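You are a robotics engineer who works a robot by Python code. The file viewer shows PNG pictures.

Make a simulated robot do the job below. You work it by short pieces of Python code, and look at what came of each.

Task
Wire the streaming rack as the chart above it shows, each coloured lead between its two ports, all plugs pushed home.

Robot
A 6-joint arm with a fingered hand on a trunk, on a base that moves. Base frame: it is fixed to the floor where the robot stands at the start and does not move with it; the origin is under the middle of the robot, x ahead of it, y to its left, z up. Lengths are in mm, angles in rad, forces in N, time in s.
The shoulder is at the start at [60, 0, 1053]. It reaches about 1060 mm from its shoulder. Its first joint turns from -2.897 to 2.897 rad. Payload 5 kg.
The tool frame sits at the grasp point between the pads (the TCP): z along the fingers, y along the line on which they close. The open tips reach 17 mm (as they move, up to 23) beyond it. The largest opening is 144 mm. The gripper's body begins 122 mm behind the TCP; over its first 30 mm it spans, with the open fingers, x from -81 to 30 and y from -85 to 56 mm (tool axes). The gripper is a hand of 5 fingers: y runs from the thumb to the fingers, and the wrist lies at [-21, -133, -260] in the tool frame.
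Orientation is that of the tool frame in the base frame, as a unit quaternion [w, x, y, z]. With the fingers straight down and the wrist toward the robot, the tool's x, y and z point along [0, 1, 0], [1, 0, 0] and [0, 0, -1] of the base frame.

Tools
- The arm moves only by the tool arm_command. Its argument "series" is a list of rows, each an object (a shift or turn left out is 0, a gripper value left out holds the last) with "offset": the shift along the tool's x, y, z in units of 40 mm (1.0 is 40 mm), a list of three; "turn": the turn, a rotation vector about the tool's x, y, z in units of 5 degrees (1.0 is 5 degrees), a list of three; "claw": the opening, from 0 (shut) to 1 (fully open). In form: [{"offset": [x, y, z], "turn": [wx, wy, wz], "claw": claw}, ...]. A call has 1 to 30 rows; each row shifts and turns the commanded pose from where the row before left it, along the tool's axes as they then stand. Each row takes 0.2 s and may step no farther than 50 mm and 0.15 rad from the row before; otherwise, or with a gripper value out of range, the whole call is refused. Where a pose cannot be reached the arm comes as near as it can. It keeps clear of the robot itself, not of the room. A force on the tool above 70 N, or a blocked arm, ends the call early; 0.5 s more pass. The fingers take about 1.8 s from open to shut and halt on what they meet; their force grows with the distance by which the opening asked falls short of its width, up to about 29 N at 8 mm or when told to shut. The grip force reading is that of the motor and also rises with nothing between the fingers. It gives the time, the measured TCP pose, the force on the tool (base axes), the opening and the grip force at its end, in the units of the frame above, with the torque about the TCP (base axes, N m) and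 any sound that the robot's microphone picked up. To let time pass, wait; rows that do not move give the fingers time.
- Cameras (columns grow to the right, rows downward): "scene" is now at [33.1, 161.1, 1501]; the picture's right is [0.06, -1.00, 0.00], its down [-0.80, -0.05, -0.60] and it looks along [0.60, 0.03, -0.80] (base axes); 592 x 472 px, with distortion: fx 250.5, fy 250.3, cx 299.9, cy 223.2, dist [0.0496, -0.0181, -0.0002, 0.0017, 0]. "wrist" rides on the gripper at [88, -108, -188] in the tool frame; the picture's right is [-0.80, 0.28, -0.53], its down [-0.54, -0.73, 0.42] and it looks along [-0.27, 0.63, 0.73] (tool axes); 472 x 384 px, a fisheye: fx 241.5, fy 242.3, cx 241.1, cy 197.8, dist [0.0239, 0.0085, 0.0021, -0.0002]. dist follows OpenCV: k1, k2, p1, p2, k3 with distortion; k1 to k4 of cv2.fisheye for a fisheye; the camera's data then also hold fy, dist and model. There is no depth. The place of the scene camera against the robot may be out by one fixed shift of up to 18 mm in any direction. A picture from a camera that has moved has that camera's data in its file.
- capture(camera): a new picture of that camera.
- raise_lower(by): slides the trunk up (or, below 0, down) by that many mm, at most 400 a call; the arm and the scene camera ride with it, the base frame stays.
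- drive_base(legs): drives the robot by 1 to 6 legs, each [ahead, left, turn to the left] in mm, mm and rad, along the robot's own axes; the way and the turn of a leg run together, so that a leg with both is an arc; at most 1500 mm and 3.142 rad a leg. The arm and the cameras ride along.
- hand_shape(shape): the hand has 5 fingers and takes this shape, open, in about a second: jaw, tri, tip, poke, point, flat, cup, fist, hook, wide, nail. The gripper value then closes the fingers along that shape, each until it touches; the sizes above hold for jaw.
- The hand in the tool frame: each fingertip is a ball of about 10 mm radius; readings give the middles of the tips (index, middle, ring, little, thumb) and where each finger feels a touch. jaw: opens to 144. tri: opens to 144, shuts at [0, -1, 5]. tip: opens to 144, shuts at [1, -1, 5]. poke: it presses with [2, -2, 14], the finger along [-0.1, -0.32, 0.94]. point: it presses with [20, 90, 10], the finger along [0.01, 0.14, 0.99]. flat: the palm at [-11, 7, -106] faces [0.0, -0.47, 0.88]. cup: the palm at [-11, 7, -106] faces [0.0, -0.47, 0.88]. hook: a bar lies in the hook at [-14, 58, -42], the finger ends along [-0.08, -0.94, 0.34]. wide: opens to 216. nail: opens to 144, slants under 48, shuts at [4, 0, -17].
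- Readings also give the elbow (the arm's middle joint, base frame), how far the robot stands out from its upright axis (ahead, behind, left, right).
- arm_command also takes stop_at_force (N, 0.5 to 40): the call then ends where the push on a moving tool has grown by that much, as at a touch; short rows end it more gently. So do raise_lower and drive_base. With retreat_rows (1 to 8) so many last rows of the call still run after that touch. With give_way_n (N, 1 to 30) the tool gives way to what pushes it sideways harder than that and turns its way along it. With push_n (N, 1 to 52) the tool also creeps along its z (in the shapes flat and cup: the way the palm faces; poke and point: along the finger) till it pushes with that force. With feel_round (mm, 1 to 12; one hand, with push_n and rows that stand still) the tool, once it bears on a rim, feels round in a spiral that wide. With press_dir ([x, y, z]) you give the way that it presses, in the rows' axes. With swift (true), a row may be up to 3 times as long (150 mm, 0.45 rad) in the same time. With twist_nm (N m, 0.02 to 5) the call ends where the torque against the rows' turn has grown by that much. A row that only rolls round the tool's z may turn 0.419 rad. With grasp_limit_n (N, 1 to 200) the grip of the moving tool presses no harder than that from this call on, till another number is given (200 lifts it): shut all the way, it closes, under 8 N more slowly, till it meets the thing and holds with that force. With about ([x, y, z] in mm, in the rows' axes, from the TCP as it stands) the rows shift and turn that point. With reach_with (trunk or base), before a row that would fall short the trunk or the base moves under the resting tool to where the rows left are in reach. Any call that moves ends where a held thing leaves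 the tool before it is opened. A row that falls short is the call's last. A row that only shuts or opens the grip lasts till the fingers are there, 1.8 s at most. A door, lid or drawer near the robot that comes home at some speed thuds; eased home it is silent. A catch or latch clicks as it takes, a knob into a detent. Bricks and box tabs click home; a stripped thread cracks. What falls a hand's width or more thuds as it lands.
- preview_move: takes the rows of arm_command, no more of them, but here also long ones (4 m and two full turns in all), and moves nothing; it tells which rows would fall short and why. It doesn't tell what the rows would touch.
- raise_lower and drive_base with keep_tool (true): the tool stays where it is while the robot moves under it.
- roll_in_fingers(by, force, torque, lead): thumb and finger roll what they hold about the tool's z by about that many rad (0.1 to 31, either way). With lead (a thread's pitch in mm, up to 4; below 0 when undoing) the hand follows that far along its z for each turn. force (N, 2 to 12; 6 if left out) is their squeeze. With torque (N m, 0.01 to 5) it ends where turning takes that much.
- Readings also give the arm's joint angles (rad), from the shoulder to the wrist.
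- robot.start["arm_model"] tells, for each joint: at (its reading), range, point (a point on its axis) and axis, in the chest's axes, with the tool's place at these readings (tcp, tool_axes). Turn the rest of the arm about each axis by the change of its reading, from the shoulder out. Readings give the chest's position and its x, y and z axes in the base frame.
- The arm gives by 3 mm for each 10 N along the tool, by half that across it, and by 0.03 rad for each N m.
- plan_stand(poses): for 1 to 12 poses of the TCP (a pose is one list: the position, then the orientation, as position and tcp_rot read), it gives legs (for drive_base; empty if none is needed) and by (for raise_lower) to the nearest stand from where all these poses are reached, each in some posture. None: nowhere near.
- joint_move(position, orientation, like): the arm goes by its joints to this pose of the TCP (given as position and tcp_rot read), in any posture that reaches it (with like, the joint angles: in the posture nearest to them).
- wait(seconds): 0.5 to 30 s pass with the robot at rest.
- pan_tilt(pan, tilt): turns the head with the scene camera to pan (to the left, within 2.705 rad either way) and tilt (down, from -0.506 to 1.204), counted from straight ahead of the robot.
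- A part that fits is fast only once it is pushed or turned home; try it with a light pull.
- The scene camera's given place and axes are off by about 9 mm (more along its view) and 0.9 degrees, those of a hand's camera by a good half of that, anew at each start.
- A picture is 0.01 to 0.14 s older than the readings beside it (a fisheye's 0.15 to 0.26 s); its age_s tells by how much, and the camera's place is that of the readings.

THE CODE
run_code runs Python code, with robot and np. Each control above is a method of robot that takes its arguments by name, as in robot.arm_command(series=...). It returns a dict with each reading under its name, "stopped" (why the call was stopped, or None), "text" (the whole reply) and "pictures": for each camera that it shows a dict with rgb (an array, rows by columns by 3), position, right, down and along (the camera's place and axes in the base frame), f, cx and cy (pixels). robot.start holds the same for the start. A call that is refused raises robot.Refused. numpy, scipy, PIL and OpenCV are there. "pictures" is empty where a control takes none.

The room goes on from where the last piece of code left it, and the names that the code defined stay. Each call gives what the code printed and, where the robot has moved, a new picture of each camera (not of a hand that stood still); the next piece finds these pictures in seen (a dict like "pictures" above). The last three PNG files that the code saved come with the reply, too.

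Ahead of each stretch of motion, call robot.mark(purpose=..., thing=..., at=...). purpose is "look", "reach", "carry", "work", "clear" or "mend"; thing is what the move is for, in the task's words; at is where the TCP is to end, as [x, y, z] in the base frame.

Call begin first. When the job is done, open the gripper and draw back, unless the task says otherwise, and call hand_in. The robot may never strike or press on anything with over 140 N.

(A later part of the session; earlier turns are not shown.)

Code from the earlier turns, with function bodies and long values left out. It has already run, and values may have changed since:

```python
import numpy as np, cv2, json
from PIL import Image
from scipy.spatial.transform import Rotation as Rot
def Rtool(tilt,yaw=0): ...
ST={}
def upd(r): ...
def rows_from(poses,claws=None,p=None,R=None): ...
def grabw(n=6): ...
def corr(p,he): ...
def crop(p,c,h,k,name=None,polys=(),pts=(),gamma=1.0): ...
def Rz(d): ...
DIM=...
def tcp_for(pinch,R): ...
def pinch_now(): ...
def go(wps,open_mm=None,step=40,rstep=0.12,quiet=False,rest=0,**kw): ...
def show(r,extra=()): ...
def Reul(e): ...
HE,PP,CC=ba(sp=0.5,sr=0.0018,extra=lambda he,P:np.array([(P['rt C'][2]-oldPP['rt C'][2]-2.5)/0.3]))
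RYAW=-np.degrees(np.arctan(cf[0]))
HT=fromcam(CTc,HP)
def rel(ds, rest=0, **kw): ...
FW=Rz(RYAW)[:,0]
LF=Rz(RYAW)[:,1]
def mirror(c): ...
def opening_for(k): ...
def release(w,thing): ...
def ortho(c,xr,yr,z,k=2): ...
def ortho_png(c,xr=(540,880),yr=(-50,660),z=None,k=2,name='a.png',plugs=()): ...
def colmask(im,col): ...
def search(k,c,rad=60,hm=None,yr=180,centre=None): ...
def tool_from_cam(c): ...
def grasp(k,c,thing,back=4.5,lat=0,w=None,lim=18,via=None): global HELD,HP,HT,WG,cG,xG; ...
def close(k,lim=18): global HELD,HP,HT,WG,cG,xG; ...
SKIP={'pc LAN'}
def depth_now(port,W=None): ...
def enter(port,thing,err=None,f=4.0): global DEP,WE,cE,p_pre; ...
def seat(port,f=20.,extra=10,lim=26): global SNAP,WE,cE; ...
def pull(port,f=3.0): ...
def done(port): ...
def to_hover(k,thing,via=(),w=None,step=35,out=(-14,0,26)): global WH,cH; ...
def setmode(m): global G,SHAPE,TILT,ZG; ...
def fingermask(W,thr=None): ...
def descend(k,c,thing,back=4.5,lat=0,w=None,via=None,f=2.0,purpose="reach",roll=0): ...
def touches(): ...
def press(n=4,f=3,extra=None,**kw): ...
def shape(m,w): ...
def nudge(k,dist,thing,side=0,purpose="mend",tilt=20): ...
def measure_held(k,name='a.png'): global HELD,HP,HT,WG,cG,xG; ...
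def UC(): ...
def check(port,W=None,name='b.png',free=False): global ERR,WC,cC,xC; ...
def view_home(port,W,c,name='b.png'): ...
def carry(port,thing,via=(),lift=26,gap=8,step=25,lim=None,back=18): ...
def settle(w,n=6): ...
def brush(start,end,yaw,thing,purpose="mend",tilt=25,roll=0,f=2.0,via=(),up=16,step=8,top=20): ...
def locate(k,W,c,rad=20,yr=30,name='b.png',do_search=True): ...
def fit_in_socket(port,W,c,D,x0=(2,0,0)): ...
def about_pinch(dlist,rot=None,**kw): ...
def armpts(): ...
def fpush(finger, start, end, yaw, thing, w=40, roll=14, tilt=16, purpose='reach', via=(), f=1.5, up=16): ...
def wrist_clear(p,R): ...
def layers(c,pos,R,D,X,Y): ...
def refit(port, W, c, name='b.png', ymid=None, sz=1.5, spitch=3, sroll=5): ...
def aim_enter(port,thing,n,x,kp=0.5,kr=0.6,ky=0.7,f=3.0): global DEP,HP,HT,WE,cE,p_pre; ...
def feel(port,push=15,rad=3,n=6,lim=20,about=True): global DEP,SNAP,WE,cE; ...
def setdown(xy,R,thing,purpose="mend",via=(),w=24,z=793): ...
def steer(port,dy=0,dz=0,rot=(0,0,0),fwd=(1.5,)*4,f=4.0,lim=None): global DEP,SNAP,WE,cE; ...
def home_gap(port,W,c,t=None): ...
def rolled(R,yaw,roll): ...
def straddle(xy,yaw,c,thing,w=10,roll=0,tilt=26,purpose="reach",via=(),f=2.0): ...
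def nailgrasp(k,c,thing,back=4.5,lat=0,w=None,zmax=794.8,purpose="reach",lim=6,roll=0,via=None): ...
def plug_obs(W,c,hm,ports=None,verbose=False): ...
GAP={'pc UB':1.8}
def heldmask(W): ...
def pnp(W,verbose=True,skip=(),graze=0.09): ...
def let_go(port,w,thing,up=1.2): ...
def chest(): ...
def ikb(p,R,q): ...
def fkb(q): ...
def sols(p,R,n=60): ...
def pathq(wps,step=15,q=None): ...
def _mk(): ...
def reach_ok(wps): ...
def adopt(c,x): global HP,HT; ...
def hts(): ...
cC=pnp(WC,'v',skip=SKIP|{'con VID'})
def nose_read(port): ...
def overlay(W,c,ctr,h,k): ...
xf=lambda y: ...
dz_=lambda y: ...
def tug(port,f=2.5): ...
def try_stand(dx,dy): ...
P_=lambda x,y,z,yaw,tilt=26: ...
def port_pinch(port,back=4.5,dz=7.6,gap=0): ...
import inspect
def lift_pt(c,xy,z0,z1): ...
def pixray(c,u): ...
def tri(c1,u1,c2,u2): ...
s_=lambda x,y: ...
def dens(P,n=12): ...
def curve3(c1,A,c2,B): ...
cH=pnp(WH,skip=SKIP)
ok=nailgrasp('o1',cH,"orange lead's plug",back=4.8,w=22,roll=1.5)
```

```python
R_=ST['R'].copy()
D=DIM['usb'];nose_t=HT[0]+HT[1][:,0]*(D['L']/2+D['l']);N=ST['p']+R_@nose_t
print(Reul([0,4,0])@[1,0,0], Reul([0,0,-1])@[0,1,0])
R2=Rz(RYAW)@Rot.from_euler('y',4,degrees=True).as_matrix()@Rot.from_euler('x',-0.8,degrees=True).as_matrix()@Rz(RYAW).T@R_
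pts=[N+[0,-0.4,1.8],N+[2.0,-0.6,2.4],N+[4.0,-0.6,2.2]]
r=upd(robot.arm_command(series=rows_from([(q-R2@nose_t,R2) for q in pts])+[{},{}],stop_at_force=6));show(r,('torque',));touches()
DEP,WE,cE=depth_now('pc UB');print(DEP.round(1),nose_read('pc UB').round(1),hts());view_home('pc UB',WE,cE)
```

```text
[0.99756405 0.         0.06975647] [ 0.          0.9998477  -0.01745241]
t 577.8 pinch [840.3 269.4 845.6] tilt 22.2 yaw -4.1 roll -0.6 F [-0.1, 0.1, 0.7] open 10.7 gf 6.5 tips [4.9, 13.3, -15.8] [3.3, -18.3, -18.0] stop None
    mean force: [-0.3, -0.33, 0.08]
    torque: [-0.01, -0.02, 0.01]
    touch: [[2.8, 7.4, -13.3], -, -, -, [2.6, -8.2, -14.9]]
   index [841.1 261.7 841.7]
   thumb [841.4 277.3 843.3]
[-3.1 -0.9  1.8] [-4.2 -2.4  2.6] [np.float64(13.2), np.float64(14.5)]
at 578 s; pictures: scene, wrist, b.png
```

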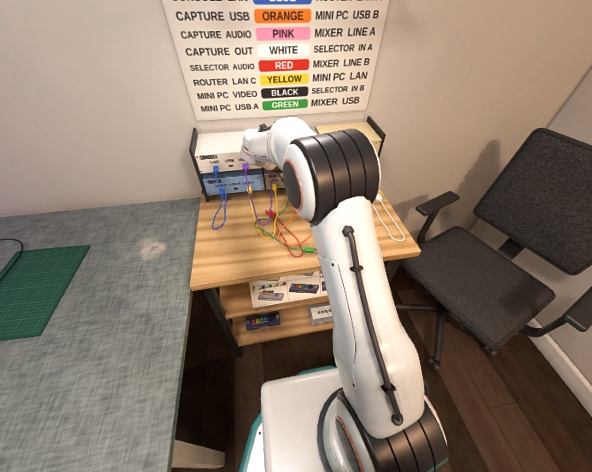

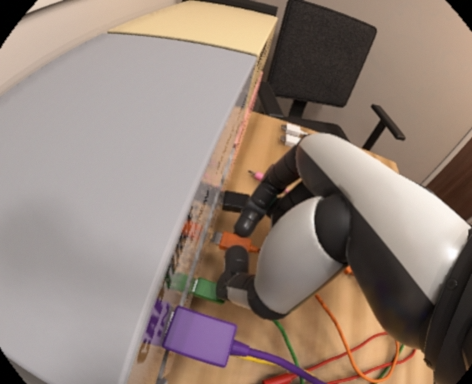

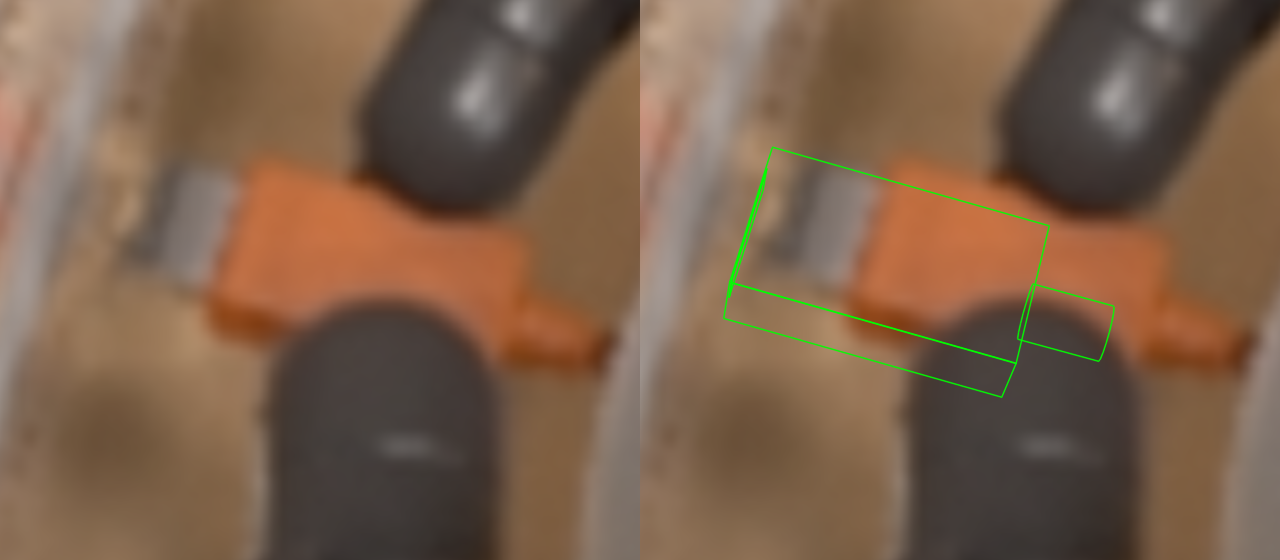

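```python
steer('pc UB',dy=1.9,dz=-2.2,fwd=(1,.7,.01,.01,.01),f=6);print(nose_read('pc UB').round(1),hts());touches()
c=pnp(WE,'v',skip=SKIP|{'pc UB'})
```

```text
t 579.0 pinch [842.5 273.5 841.3] tilt 22.2 yaw -4.1 roll -0.5 F [-0.1, 0.4, 1.6] open 10.7 gf 6.5 tips [4.9, 13.3, -15.8] [3.3, -18.3, -18.0] stop None
    mean force: [-0.67, 0.59, 1.0]
    torque: [-0.07, -0.02, -0.02]
    touch: [[2.8, 6.5, -13.4], -, -, -, [2.2, -10.8, -15.3]]
nose [-1.2  0.1 -0.3] snap False
[-1.9  1.6 -1.7] [np.float64(13.3), np.float64(14.7)]
   index [843.4 266.7 837.5]
   thumb [843.3 284.  839.2]
   pc LAN [-2.09 -1.37] rms 2.6
   pc VID [ 3.44 -0.33] rms 6.7
   cap IN [0.34 1.64] rms 10.5
[('pc LAN', [-2.1, -1.4], None), ('pc VID', [3.4, -0.3], None), ('cap IN', [0.3, 1.6], None)]
pnp: too few
at 579 s; pictures: scene, wrist, b.png
```

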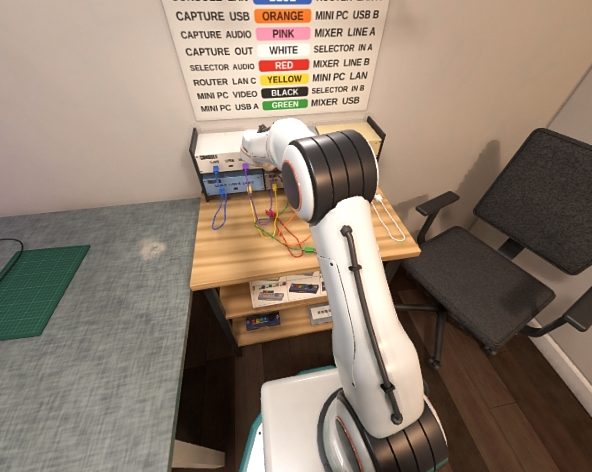

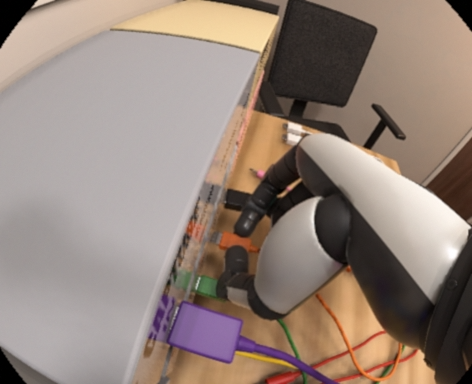

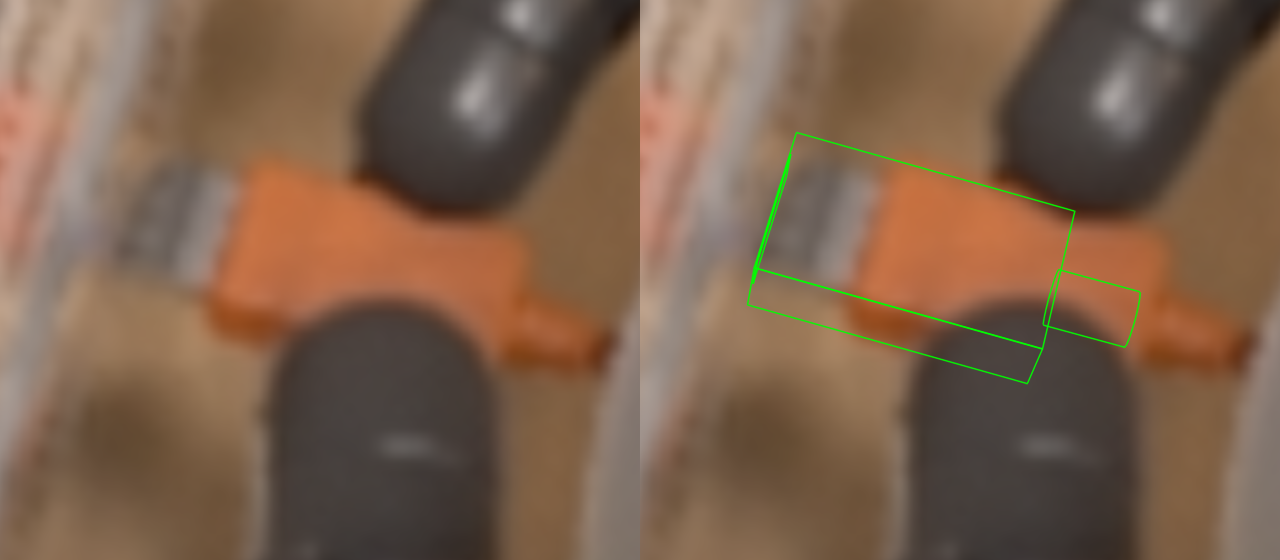

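```python
steer('pc UB',dy=-1.0,dz=0.2,fwd=(0.2,)+(1.3,)*7,f=5,lim=8);print(nose_read('pc UB').round(1),hts());touches()
```

```text
t 580.6 pinch [845.3 271.  842.1] tilt 22.3 yaw -4.3 roll -0.4 F [-2.1, 1.7, 1.0] open 9.5 gf 7.6 tips [4.9, 13.3, -15.8] [3.3, -18.3, -18.0] stop stopped in row 6: the force on the tool changed by as much as was asked; the commanded pose now lies on the row's line, as far along as the tool got
    torque: [-0.02, -0.03, -0.04]
    touch: [[1.7, 5.7, -12.3], -, -, -, [2.3, -10.3, -13.8]]
    stopped in row 6: the force on the tool changed by as much as was asked; the commanded pose now lies on the row's line, as far along as the tool got
nose [0.5 0.9 0.7] snap False
[ 0.8 -1.1 -0.8] [np.float64(11.8), np.float64(13.4)]
   index [845.6 265.  837. ]
   thumb [846.8 280.9 838.7]
at 581 s; pictures: scene, wrist, b.png
```

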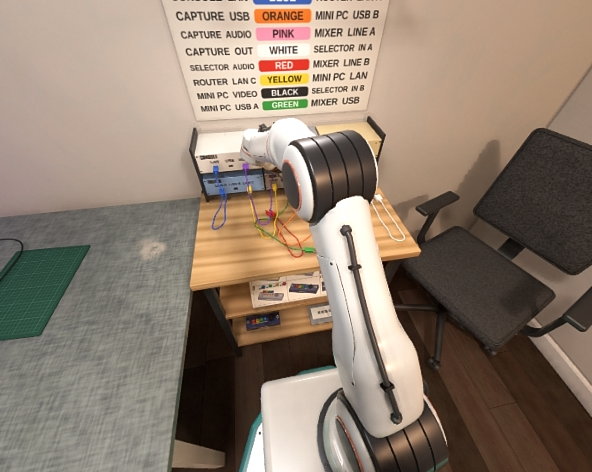

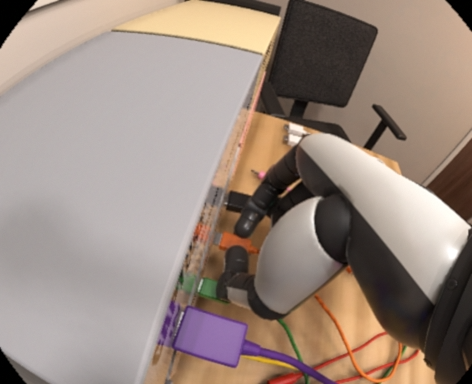

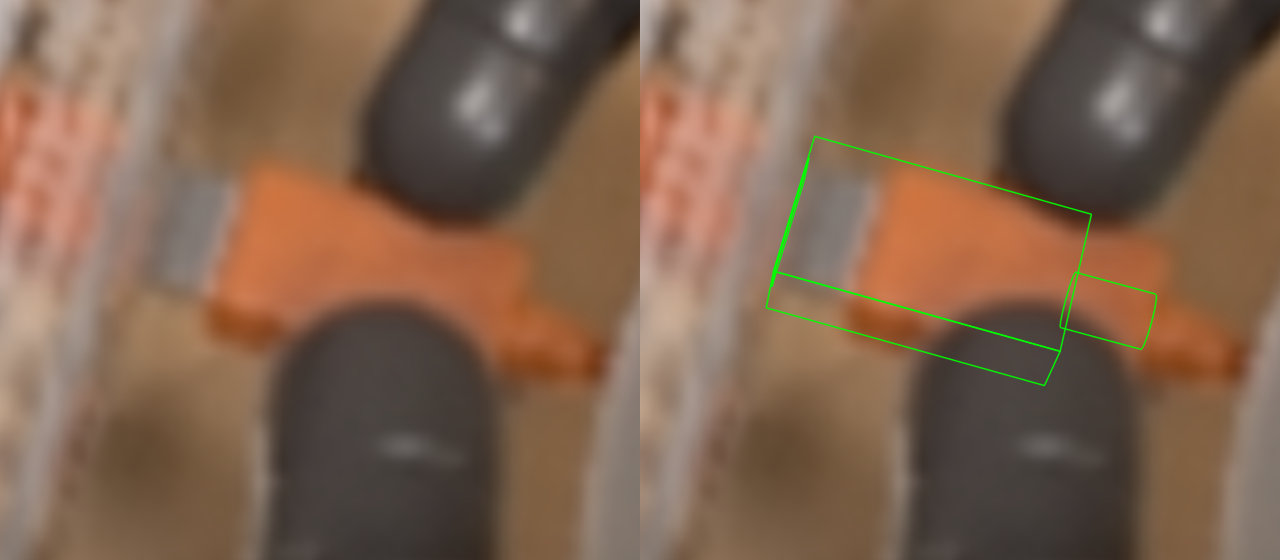

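```python
W0=WE
steer('pc UB',rot=(0,1.5,0),fwd=(0.3,)+(1.2,)*7,f=5.5,lim=9);print(nose_read('pc UB').round(1),hts());touches()
Image.fromarray(np.hstack([crop(W0,(215,245),(45,60),7,gamma=.7),crop(WE,(215,245),(45,60),7,gamma=.7)])).save('a.png')
```

```text
t 582.0 pinch [845.6 271.8 842.4] tilt 23.5 yaw -4.2 roll -0.4 F [-1.7, 1.4, 1.6] open 10.1 gf 8.7 tips [4.9, 13.3, -15.8] [3.3, -18.3, -18.0] stop stopped in row 4: the force on the tool changed by as much as was asked; the commanded pose now lies on the row's line, as far along as the tool got
    torque: [-0.07, -0.04, -0.02]
    touch: [[1.7, 6.5, -11.9], -, -, -, [1.1, -10.7, -14.4]]
    stopped in row 4: the force on the tool changed by as much as was asked; the commanded pose now lies on the row's line, as far along as the tool got
nose [ 1.9 -0.7  0.3] snap False
[ 1.2 -0.3 -0. ] [np.float64(11.4), np.float64(13.4)]
   index [846.  265.  836.8]
   thumb [845.8 282.2 839. ]
at 582 s; pictures: scene, wrist, b.png, a.png
```

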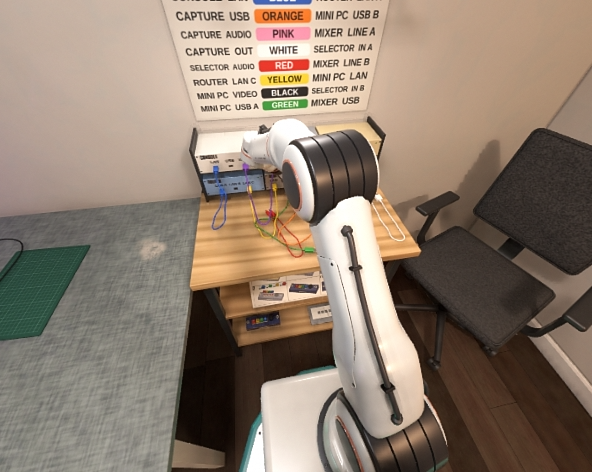

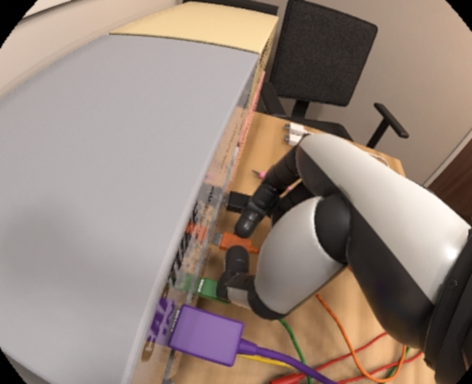

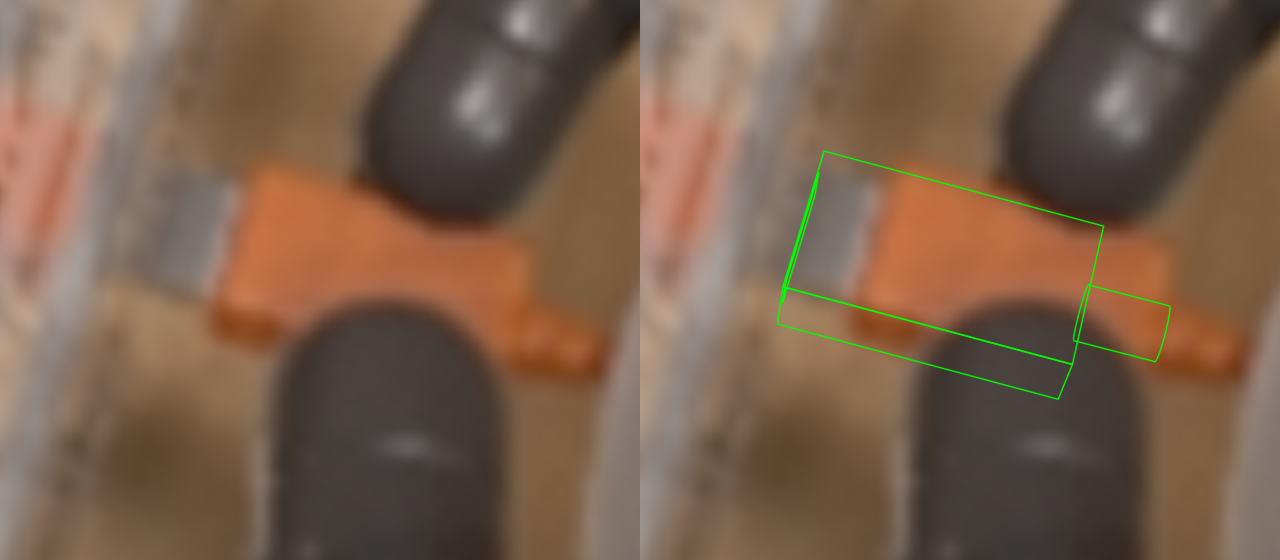

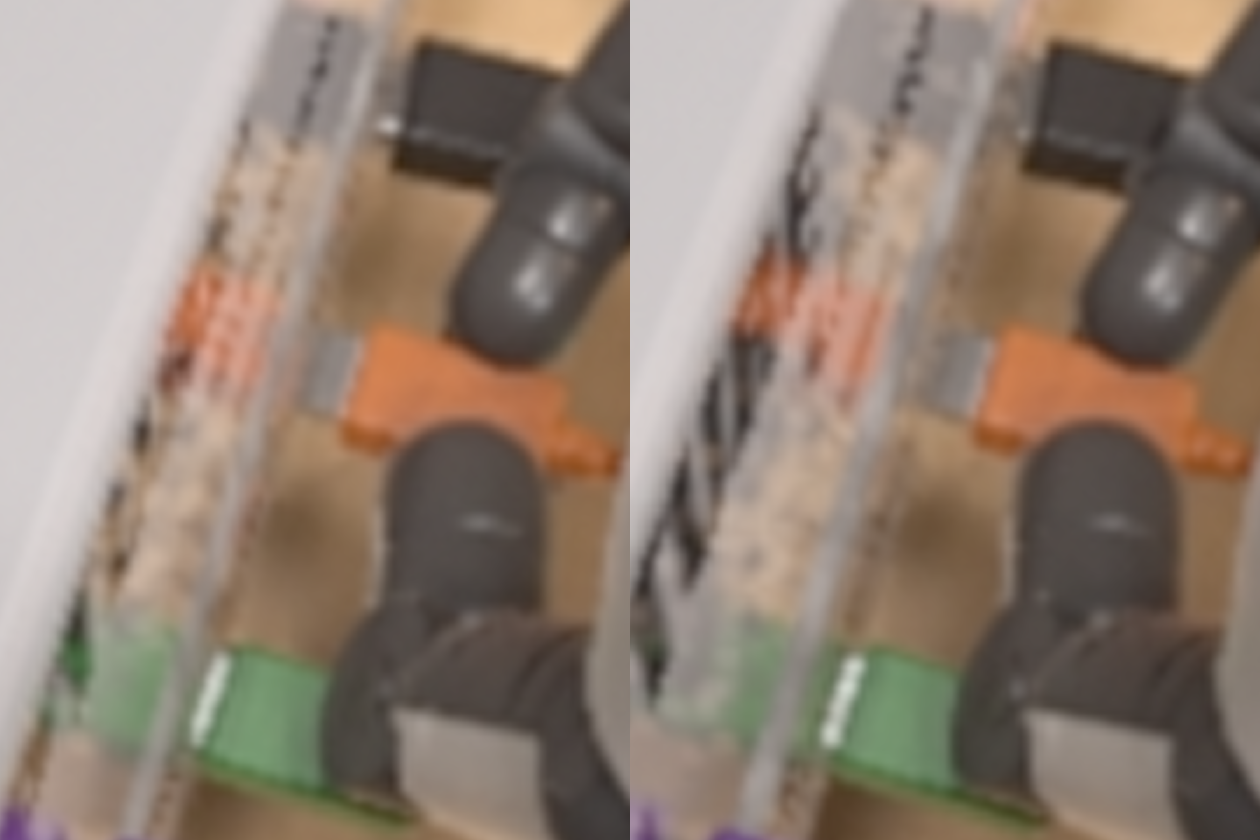

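```python
W=grabw(10);c=corr(W,HE)
def plane_img(c,xr,yr,z,k):
    o,X,Y,_=ortho(c,xr,yr,z,k);return np.clip(o,0,255)
k=8
o=plane_img(c,(835,885),(205,340),837.6,k)
im=(255*(o/255)**.7).astype(np.uint8).copy()
for p,w in (('pc UA',15),('pc UB',15),('pc VID',19)):
    x,y=PP[p][:2];cv2.rectangle(im,(int((340-y-w/2)*k),int((885-x)*k)),(int((340-y+w/2)*k),int((885-x+27.5)*k)),(0,255,255),1)
Image.fromarray(im).save('a.png')
for p in ('pc UA','pc UB','pc VID'):
    j=int((340-PP[p][1])*k);seg=o[:,j-3*k:j+3*k].mean(1);f={'pc UA':seg[:,1]-seg[:,0],'pc UB':seg[:,0]-seg[:,2],'pc VID':-seg.sum(1)}[p]
    g=np.gradient(np.convolve(f,np.ones(5)/5,'same'));i0=int((885-PP[p][0]-3)*k);i=i0+np.argmax(g[i0:i0+14*k]);print(p,'front edge gap',round(PP[p][0]-(885-i/k),1))
```

```text
pc UA front edge gap 1.9
pc UB front edge gap 7.4
pc VID front edge gap 3.0
at 582 s; pictures: a.png
```

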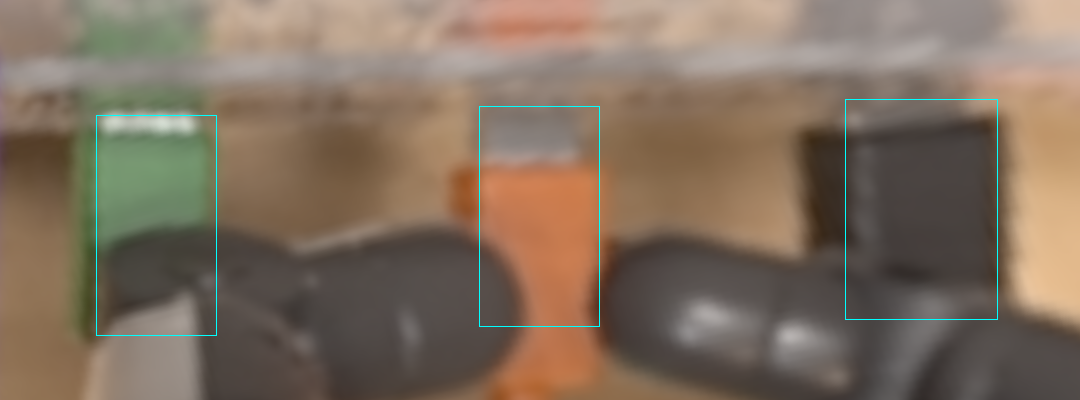

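```python
def lat_meas(W):
    c=corr(W,HE);k=8;o=plane_img(c,(835,885),(205,340),837.6,k);res={}
    def edges_(f,y0,hw):
        j0=int((340-y0-hw)*k);j1=int((340-y0+hw)*k);g=np.gradient(np.convolve(f,np.ones(5)/5,'same'));jm=(j0+j1)//2
        return 340-(jm+np.argmin(g[jm:j1]))/k
    rows=lambda x0,x1:o[int((885-x1)*k):int((885-x0)*k)].mean(0)
    s=rows(861,865);res['green']=edges_(s[:,1]-s[:,0],320.5,13)
    s=rows(860,865);res['black']=edges_(-s.sum(1),224.8,16)
    s=rows(858.5,861.5);res['orange front']=edges_(s[:,0]-s[:,2]-.5*s[:,1],272.5,13)
    s=rows(865.5,868.5);res['shell']=edges_(s[:,2]-s[:,0],272.5,11)
    m=(res['green']+res['black'])/2
    return {k_:round(v-m,2) for k_,v in res.items()},round(m,2),(255*(o/255)**.7).astype(np.uint8)
a0=lat_meas(W);print(a0[:2])
r=rel([LF*1.1+FW*.1,LF*1.1+FW*.1],rest=3);touches();print(hts())
W1=grabw(10);a1=lat_meas(W1);print(a1[:2])
Image.fromarray(np.vstack([a0[2],a1[2]])).save('a.png')
```

```text
({'green': np.float64(49.56), 'black': np.float64(-49.56), 'orange front': np.float64(0.69), 'shell': np.float64(4.06)}, np.float64(263.69))
t 583.0 pinch [845.3 273.1 842. ] tilt 23.5 yaw -4.2 roll -0.5 F [-1.6, -1.2, 2.4] open 10.0 gf 8.9 tips [4.9, 13.3, -15.8] [2.7, -17.0, -19.1] stop None
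    mean force: [-0.81, -1.64, 2.35]
    touch: [[2.5, 7.2, -13.9], -, -, -, [1.5, -12.4, -13.9]]
   index [845.6 265.6 838.6]
   thumb [846.1 285.3 838.4]
[np.float64(13.6), np.float64(13.2)]
({'green': np.float64(50.06), 'black': np.float64(-50.06), 'orange front': np.float64(1.31), 'shell': np.float64(3.69)}, np.float64(263.19))
at 583 s; pictures: scene, wrist, a.png
```

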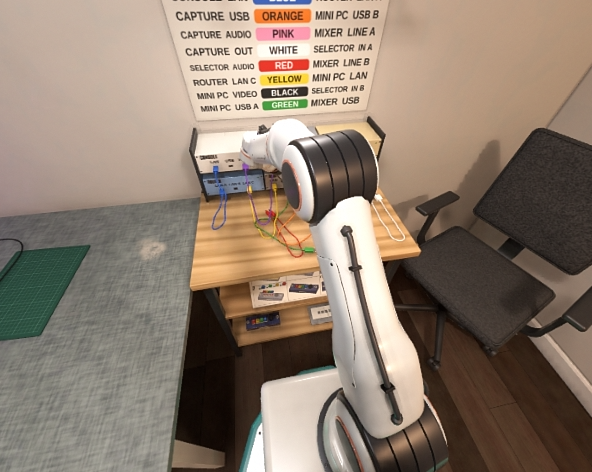

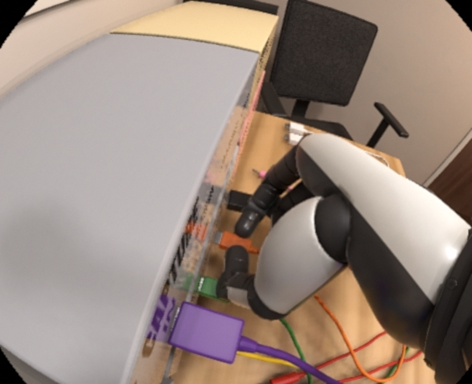

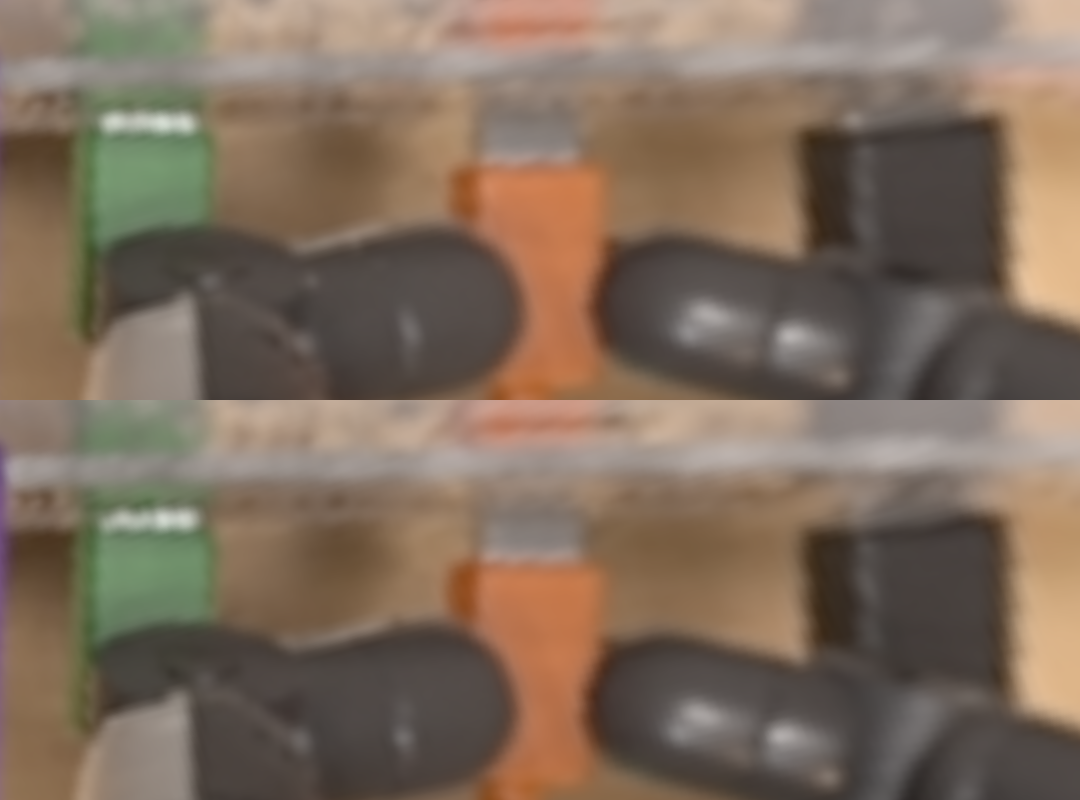

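```python
steer('pc UB',dy=-1.1,fwd=(1,)+(1.8,)*8,f=17,lim=20);print(nose_read('pc UB').round(1),hts());touches()
W1=grabw(8);a1=lat_meas(W1);Image.fromarray(a1[2]).save('a.png')
```

```text
t 585.1 pinch [854.9 273.2 843.5] tilt 23.8 yaw -4.2 roll -0.4 F [-16.3, -1.4, 5.2] open 9.0 gf 20.1 tips [2.5, 13.8, -16.0] [-0.7, -16.2, -19.4] stop None
    torque: [-0.07, -0.14, -0.09]
    touch: [[1.0, 7.8, -9.9], -, -, -, [-2.4, -8.2, -13.3]]
    heard: snap
nose [11.6  0.5  2. ] snap True
[10.6  0.9  1.3] [np.float64(9.3), np.float64(10.9)]
   index [855.5 265.1 835.9]
   thumb [852.2 281.4 837.8]
at 585 s; pictures: scene, wrist, b.png, a.png
```

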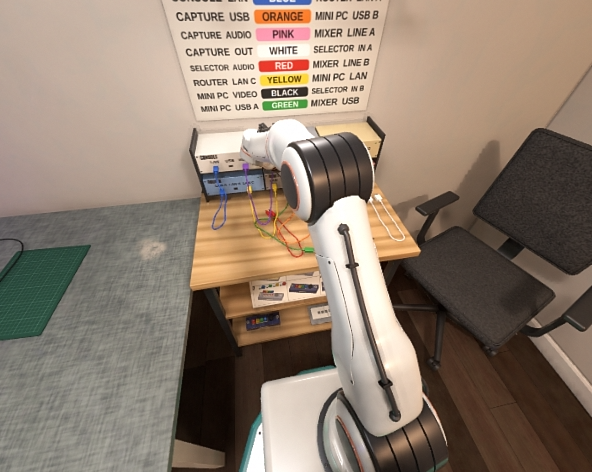

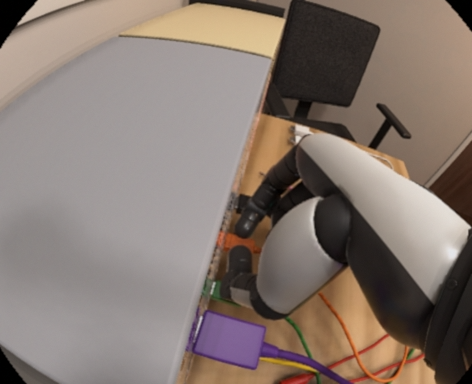

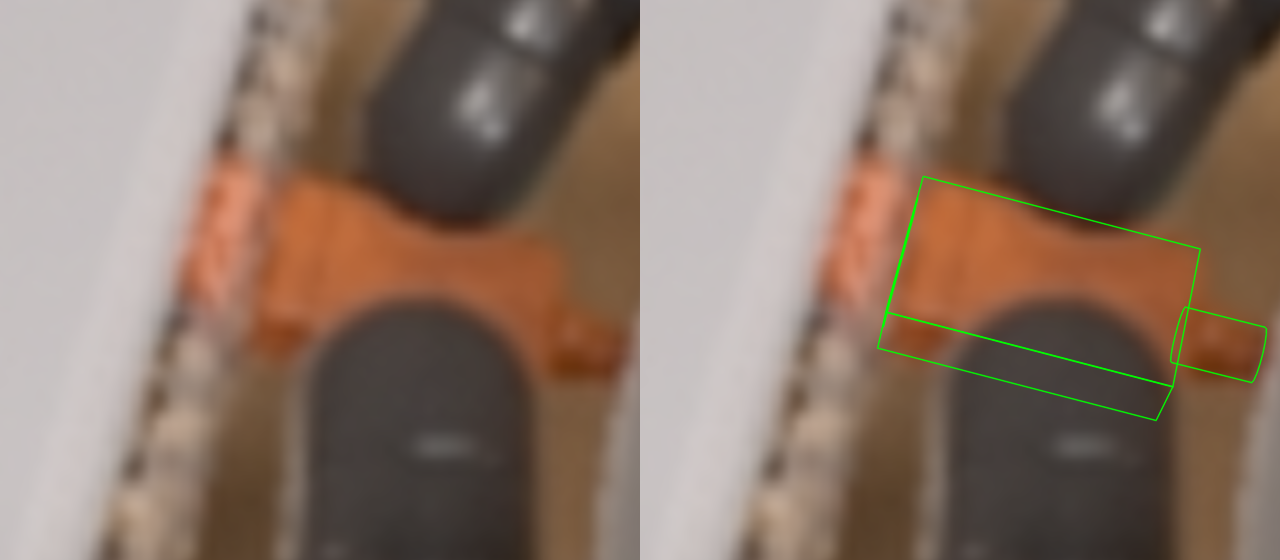

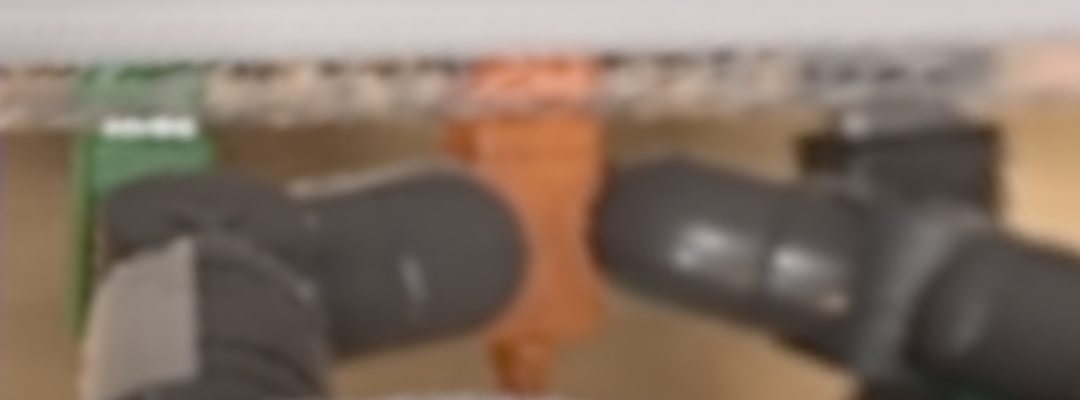

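```python
done('pc UB');GAP['pc UB']=0.5
R=ST['R'].copy()
robot.mark(purpose="clear",thing="orange plug in Mini PC USB B",at=(ST['p']+[-20,0,15]).round().tolist())
r=rel([-FW*2.8,-FW*2.8],rest=1)
r=upd(robot.arm_command(series=[{'claw':20/144,'offset':(R.T@[0,0,2.0]/40).tolist()},{},{}],grasp_limit_n=10));show(r)
p0=pinch_now();R2=rolled(Rtool(26,RYAW),RYAW,3.5)
g=np.array([PP['pc VID'][0]-2.5-27.5-13,223.6,843.0])
wps=[(tcp_for(p0+[0,0,7],R),R),(tcp_for(p0+[-6,-2,15],R),R),(tcp_for(g+[0,8,20],R2),R2),(tcp_for(g+[0,0,16],R2),R2)]
assert reach_ok(wps)
robot.mark(purpose="mend",thing="black plug in Mini PC VIDEO",at=tcp_for(g,R2).round().tolist())
go(wps,open_mm=None,step=12,rest=2)
WH=grabw(8);GAP['pc VID']=2.0;cH=pnp(WH,skip=SKIP);print([(p,home_gap(p,WH,cH)) for p in ['pc UB','pc UA','pc VID']])
def gap_img(W,c,yr=(190,345),xr=(815,885),z=837.6,k=8,ports=('pc UA','pc UB','pc VID'),name='a.png'):
    o=plane_img(c,xr,yr,z,k);im=(255*(o/255)**.7).astype(np.uint8).copy()
    for p in ports:
        x,y=PP[p][:2];cv2.line(im,(int((yr[1]-y-14)*k),int((xr[1]-x)*k)),(int((yr[1]-y+14)*k),int((xr[1]-x)*k)),(0,255,255),1)
    if name: Image.fromarray(im).save(name)
    return im
gap_img(WH,cH);
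```

```text
t 585.9 pinch [854.4 272.  844.1] tilt 23.9 yaw -3.9 roll -0.6 F [-2.2, -2.3, 5.0] open 8.9 gf 19.4 tips [2.5, 13.8, -16.0] [1.5, -16.2, -19.3] stop None
    touch: [[0.7, 7.4, -10.5], -, -, -, [-1.3, -8.2, -12.7]]
t 587.0 pinch [855.4 273.1 844.2] tilt 23.8 yaw -4.0 roll -0.5 F [-0.4, 0.7, 2.4] open 16.9 gf 0.1 tips [3.5, 19.2, -16.1] [1.6, -19.9, -19.2] stop None
    mean force: [-0.94, -0.49, 1.99]
    touch: [[-1.1, 42.0, -12.8], -, -, -, -]
ik err 0.0 margins [2.65 1.45 0.92 1.66 1.58 0.91] end [-0.11  0.46  0.    1.65 -1.15  1.02  2.09]
t 589.0 pinch [828.7 223.6 857.3] tilt 26.0 yaw 1.0 roll -3.8 F [-0.6, -1.1, 0.4] open 20.4 gf 0.1 tips [3.4, 21.4, -16.5] [3.6, -21.1, -18.7] stop None
    mean force: [0.28, -0.54, -0.3]
pnp n 12 shift px [-0.17  1.36] d [-0.1 -0.8  0.2] [1.2 0.6 1.2] rms 0.27
[('pc UB', (-0.1, 4.1)), ('pc UA', (0.3, 7.4)), ('pc VID', (2.2, 4.8))]
at 589 s; pictures: scene, wrist, a.png
```

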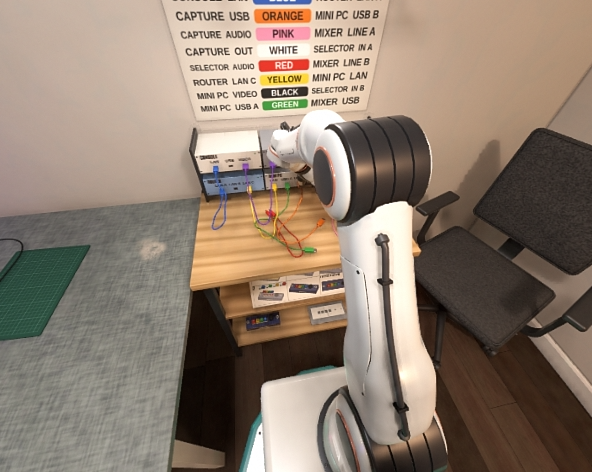

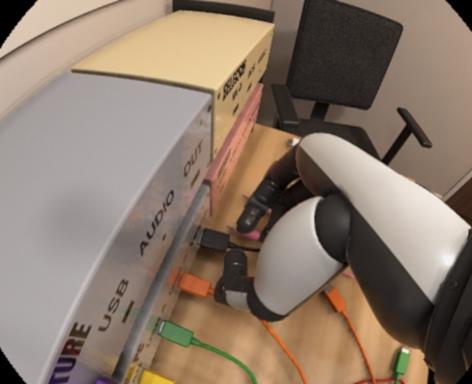

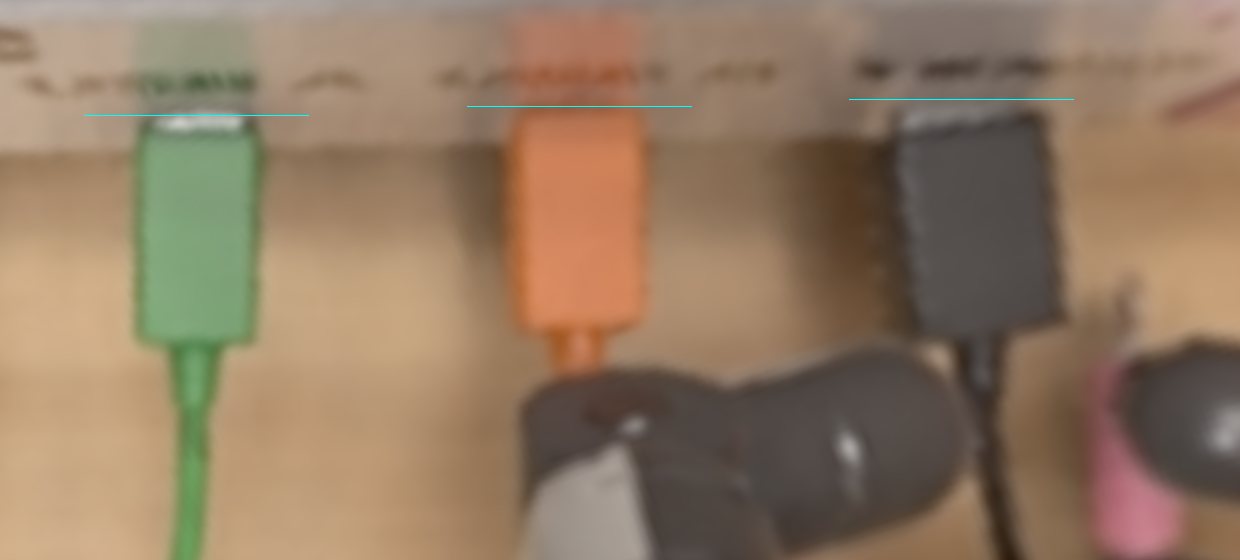

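```python
ST['p'],ST['R']=tool_from_cam(cH);print(pinch_now().round(1))
R2=ST['R'].copy();g=np.array([830.0,222.9,842.6]);p0=pinch_now()
robot.mark(purpose="work",thing="black plug in Mini PC VIDEO",at=tcp_for(g+[6,1,0],R2).round().tolist())
pts=[p0+(g-p0)*s for s in (.35,.65,.85,1)]
r=upd(robot.arm_command(series=rows_from([(tcp_for(q,R2),R2) for q in pts],[14/144,None,None,None]),stop_at_force=3.5));show(r);touches()
r=upd(robot.arm_command(series=[{'claw':0},{},{}],grasp_limit_n=14));show(r);touches()
r=rel([FW*1.8+LF*.35]*3+[FW*1.8]*6,stop_at_force=20,grasp_limit_n=22);touches()
W=grabw(8);c=pnp(W,skip=SKIP);print([(p,home_gap(p,W,c)) for p in ['pc UB','pc UA','pc VID']]);gap_img(W,c);
```

```text
[829.9 223.4 857.2]
t 590.8 pinch [829.4 224.  844. ] tilt 26.0 yaw 1.0 roll -3.8 F [-0.1, 0.2, -0.6] open 13.9 gf 0.0 tips [3.6, 18.2, -15.9] [3.4, -17.5, -17.9] stop None
t 592.2 pinch [829.3 223.9 844. ] tilt 26.0 yaw 1.0 roll -3.8 F [0.0, -0.2, 0.7] open 0.2 gf 13.4 tips [6.4, 7.3, -17.8] [4.1, -8.6, -19.2] stop stopped in row 1: the held thing left the tool; the commanded pose is now the measured one
    mean force: [-0.16, 0.02, 0.26]
    stopped in row 1: the held thing left the tool; the commanded pose is now the measured one
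t 594.1 pinch [831.9 224.6 843.5] tilt 26.0 yaw 0.6 roll -3.7 F [0.1, -1.4, 2.8] open 0.2 gf 21.4 tips [6.1, 6.3, -17.0] [2.3, -9.6, -19.3] stop stopped in row 7: the force on the tool changed by as much as was asked; the commanded pose now lies on the row's line, as far along as the tool got
    stopped in row 7: the force on the tool changed by as much as was asked; the commanded pose now lies on the row's line, as far along as the tool got
pnp: too few
[('pc UB', (2.3, 3.9)), ('pc UA', (2.7, 7.0)), ('pc VID', (-1.7, 6.6))]
at 594 s; pictures: scene, wrist, a.png
```

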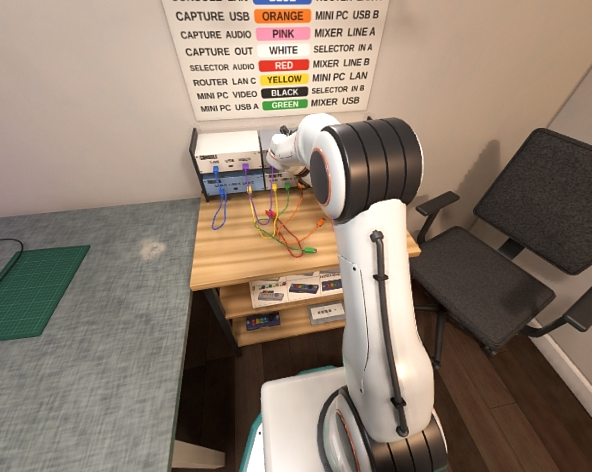

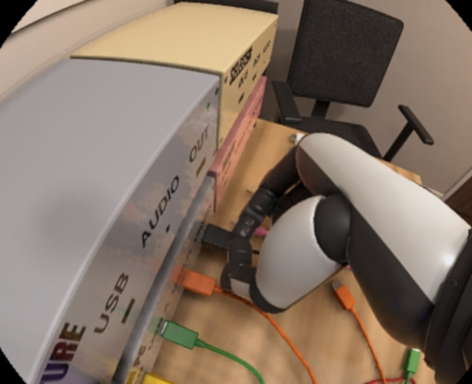

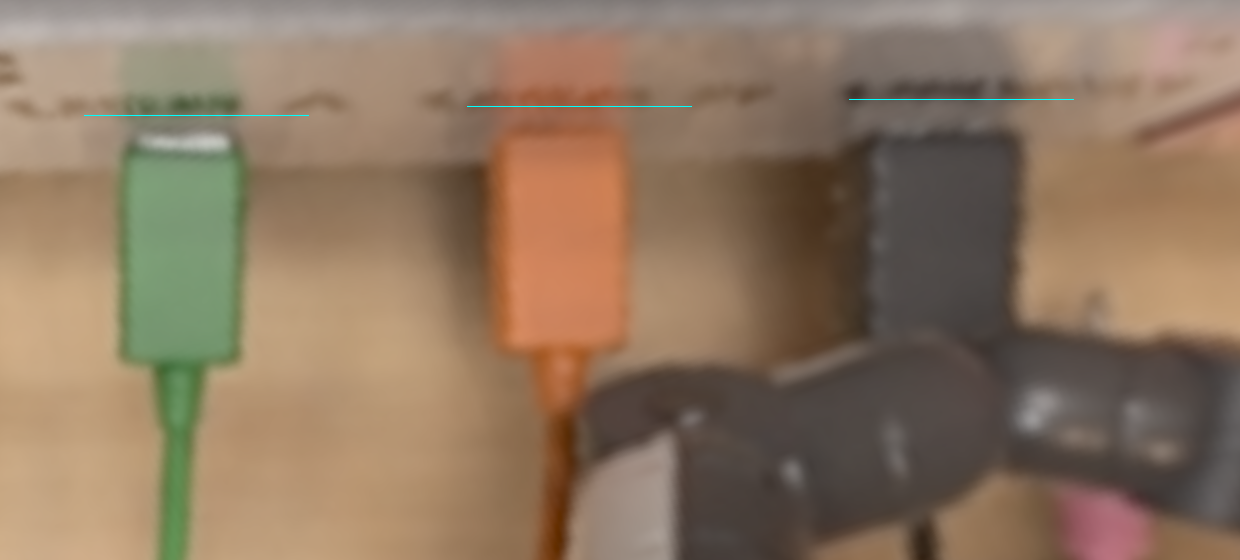

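```python
def push_fw(f=18,n=8,**kw):
    r=upd(robot.arm_command(series=[{} for i in range(n)],push_n=f,press_dir=(ST['R'].T@FW).tolist(),**kw));show(r,('torque',));touches();return r
r=push_fw(18,8)
W=grabw(8);c=corr(W,HE);gap_img(W,c);
```

```text
t 596.0 pinch [856.3 226.2 844.7] tilt 25.9 yaw 0.6 roll -3.7 F [-1.0, -0.8, 3.3] open 0.2 gf 22.1 tips [6.1, 6.3, -17.0] [2.3, -9.6, -19.3] stop None
    mean force: [-1.55, -0.22, 3.36]
    torque: [0.01, 0.04, -0.01]
at 602 s; pictures: scene, wrist, a.png
```

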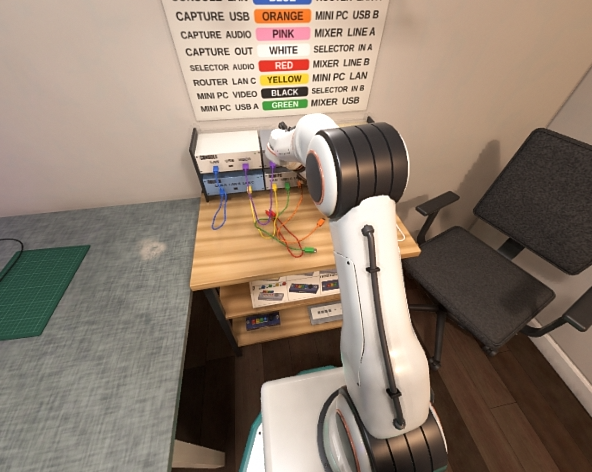

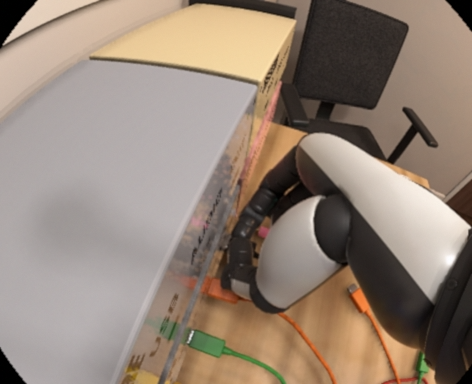

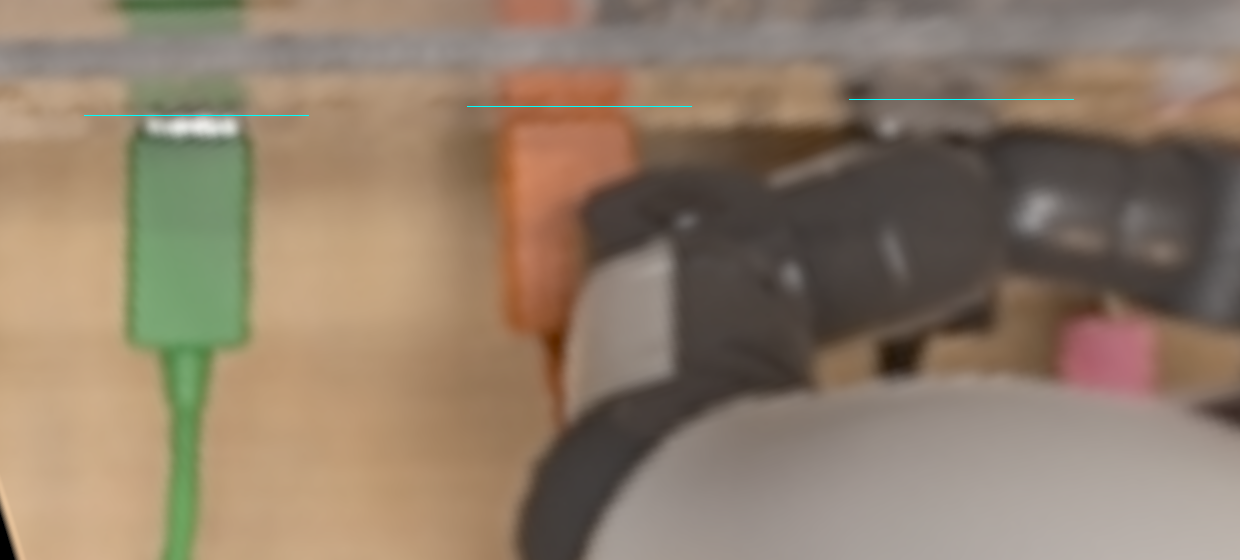

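```python
R=ST['R'].copy();p0=pinch_now()
robot.mark(purpose="mend",thing="black plug in Mini PC VIDEO",at=tcp_for([846,224,858],R).round().tolist())
pts=[p0+[0,0,4],p0+[0,0,9],p0+[-4,-1,13],np.array([846,224.3,858.])]
r=upd(robot.arm_command(series=rows_from([(tcp_for(q,R),R) for q in pts],[None,None,22/144,None])+[{},{},{}],grasp_limit_n=10));show(r)
W=grabw(8);c=pnp(W,'v',skip=SKIP);print([(p,home_gap(p,W,c)) for p in ['pc UB','pc UA','pc VID']]);gap_img(W,c);
```

```text
t 604.7 pinch [845.1 222.6 857.5] tilt 25.9 yaw 1.1 roll -3.6 F [0.4, 0.3, 0.0] open 21.6 gf 0.1 tips [3.2, 21.7, -16.5] [3.0, -23.2, -18.1] stop None
    mean force: [-0.59, -0.09, -0.17]
   pc UA [1.38 1.76] rms 8.7
[('sel A', [2.0, 1.3], np.float64(0.14)), ('sel B', [2.0, 0.8], np.float64(0.12)), ('sel AUD', [1.5, 1.2], np.float64(0.1)), ('cap AUD', [3.3, 1.1], np.float64(0.23)), ('mx USB', [1.4, 1.7], np.float64(0.12)), ('s pc R1', [-2.3, 0.9], np.float64(0.12)), ('s cap R0', [3.4, 0.6], np.float64(0.21)), ('s mx L0', [-2.4, 1.9], np.float64(0.14)), ('s mx L1', [0.4, 0.8], np.float64(0.12)), ('pc UA', [1.4, 1.8], None)]
pnp n 6 shift px [1.48 1.13] d [-1.3 -1.   0.5] [ 1.7 -0.8 -1.6] rms 0.37
[('pc UB', (0.7, 3.8)), ('pc UA', (0.9, 7.8)), ('pc VID', (2.2, 5.7))]
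at 605 s; pictures: scene, wrist, a.png
```

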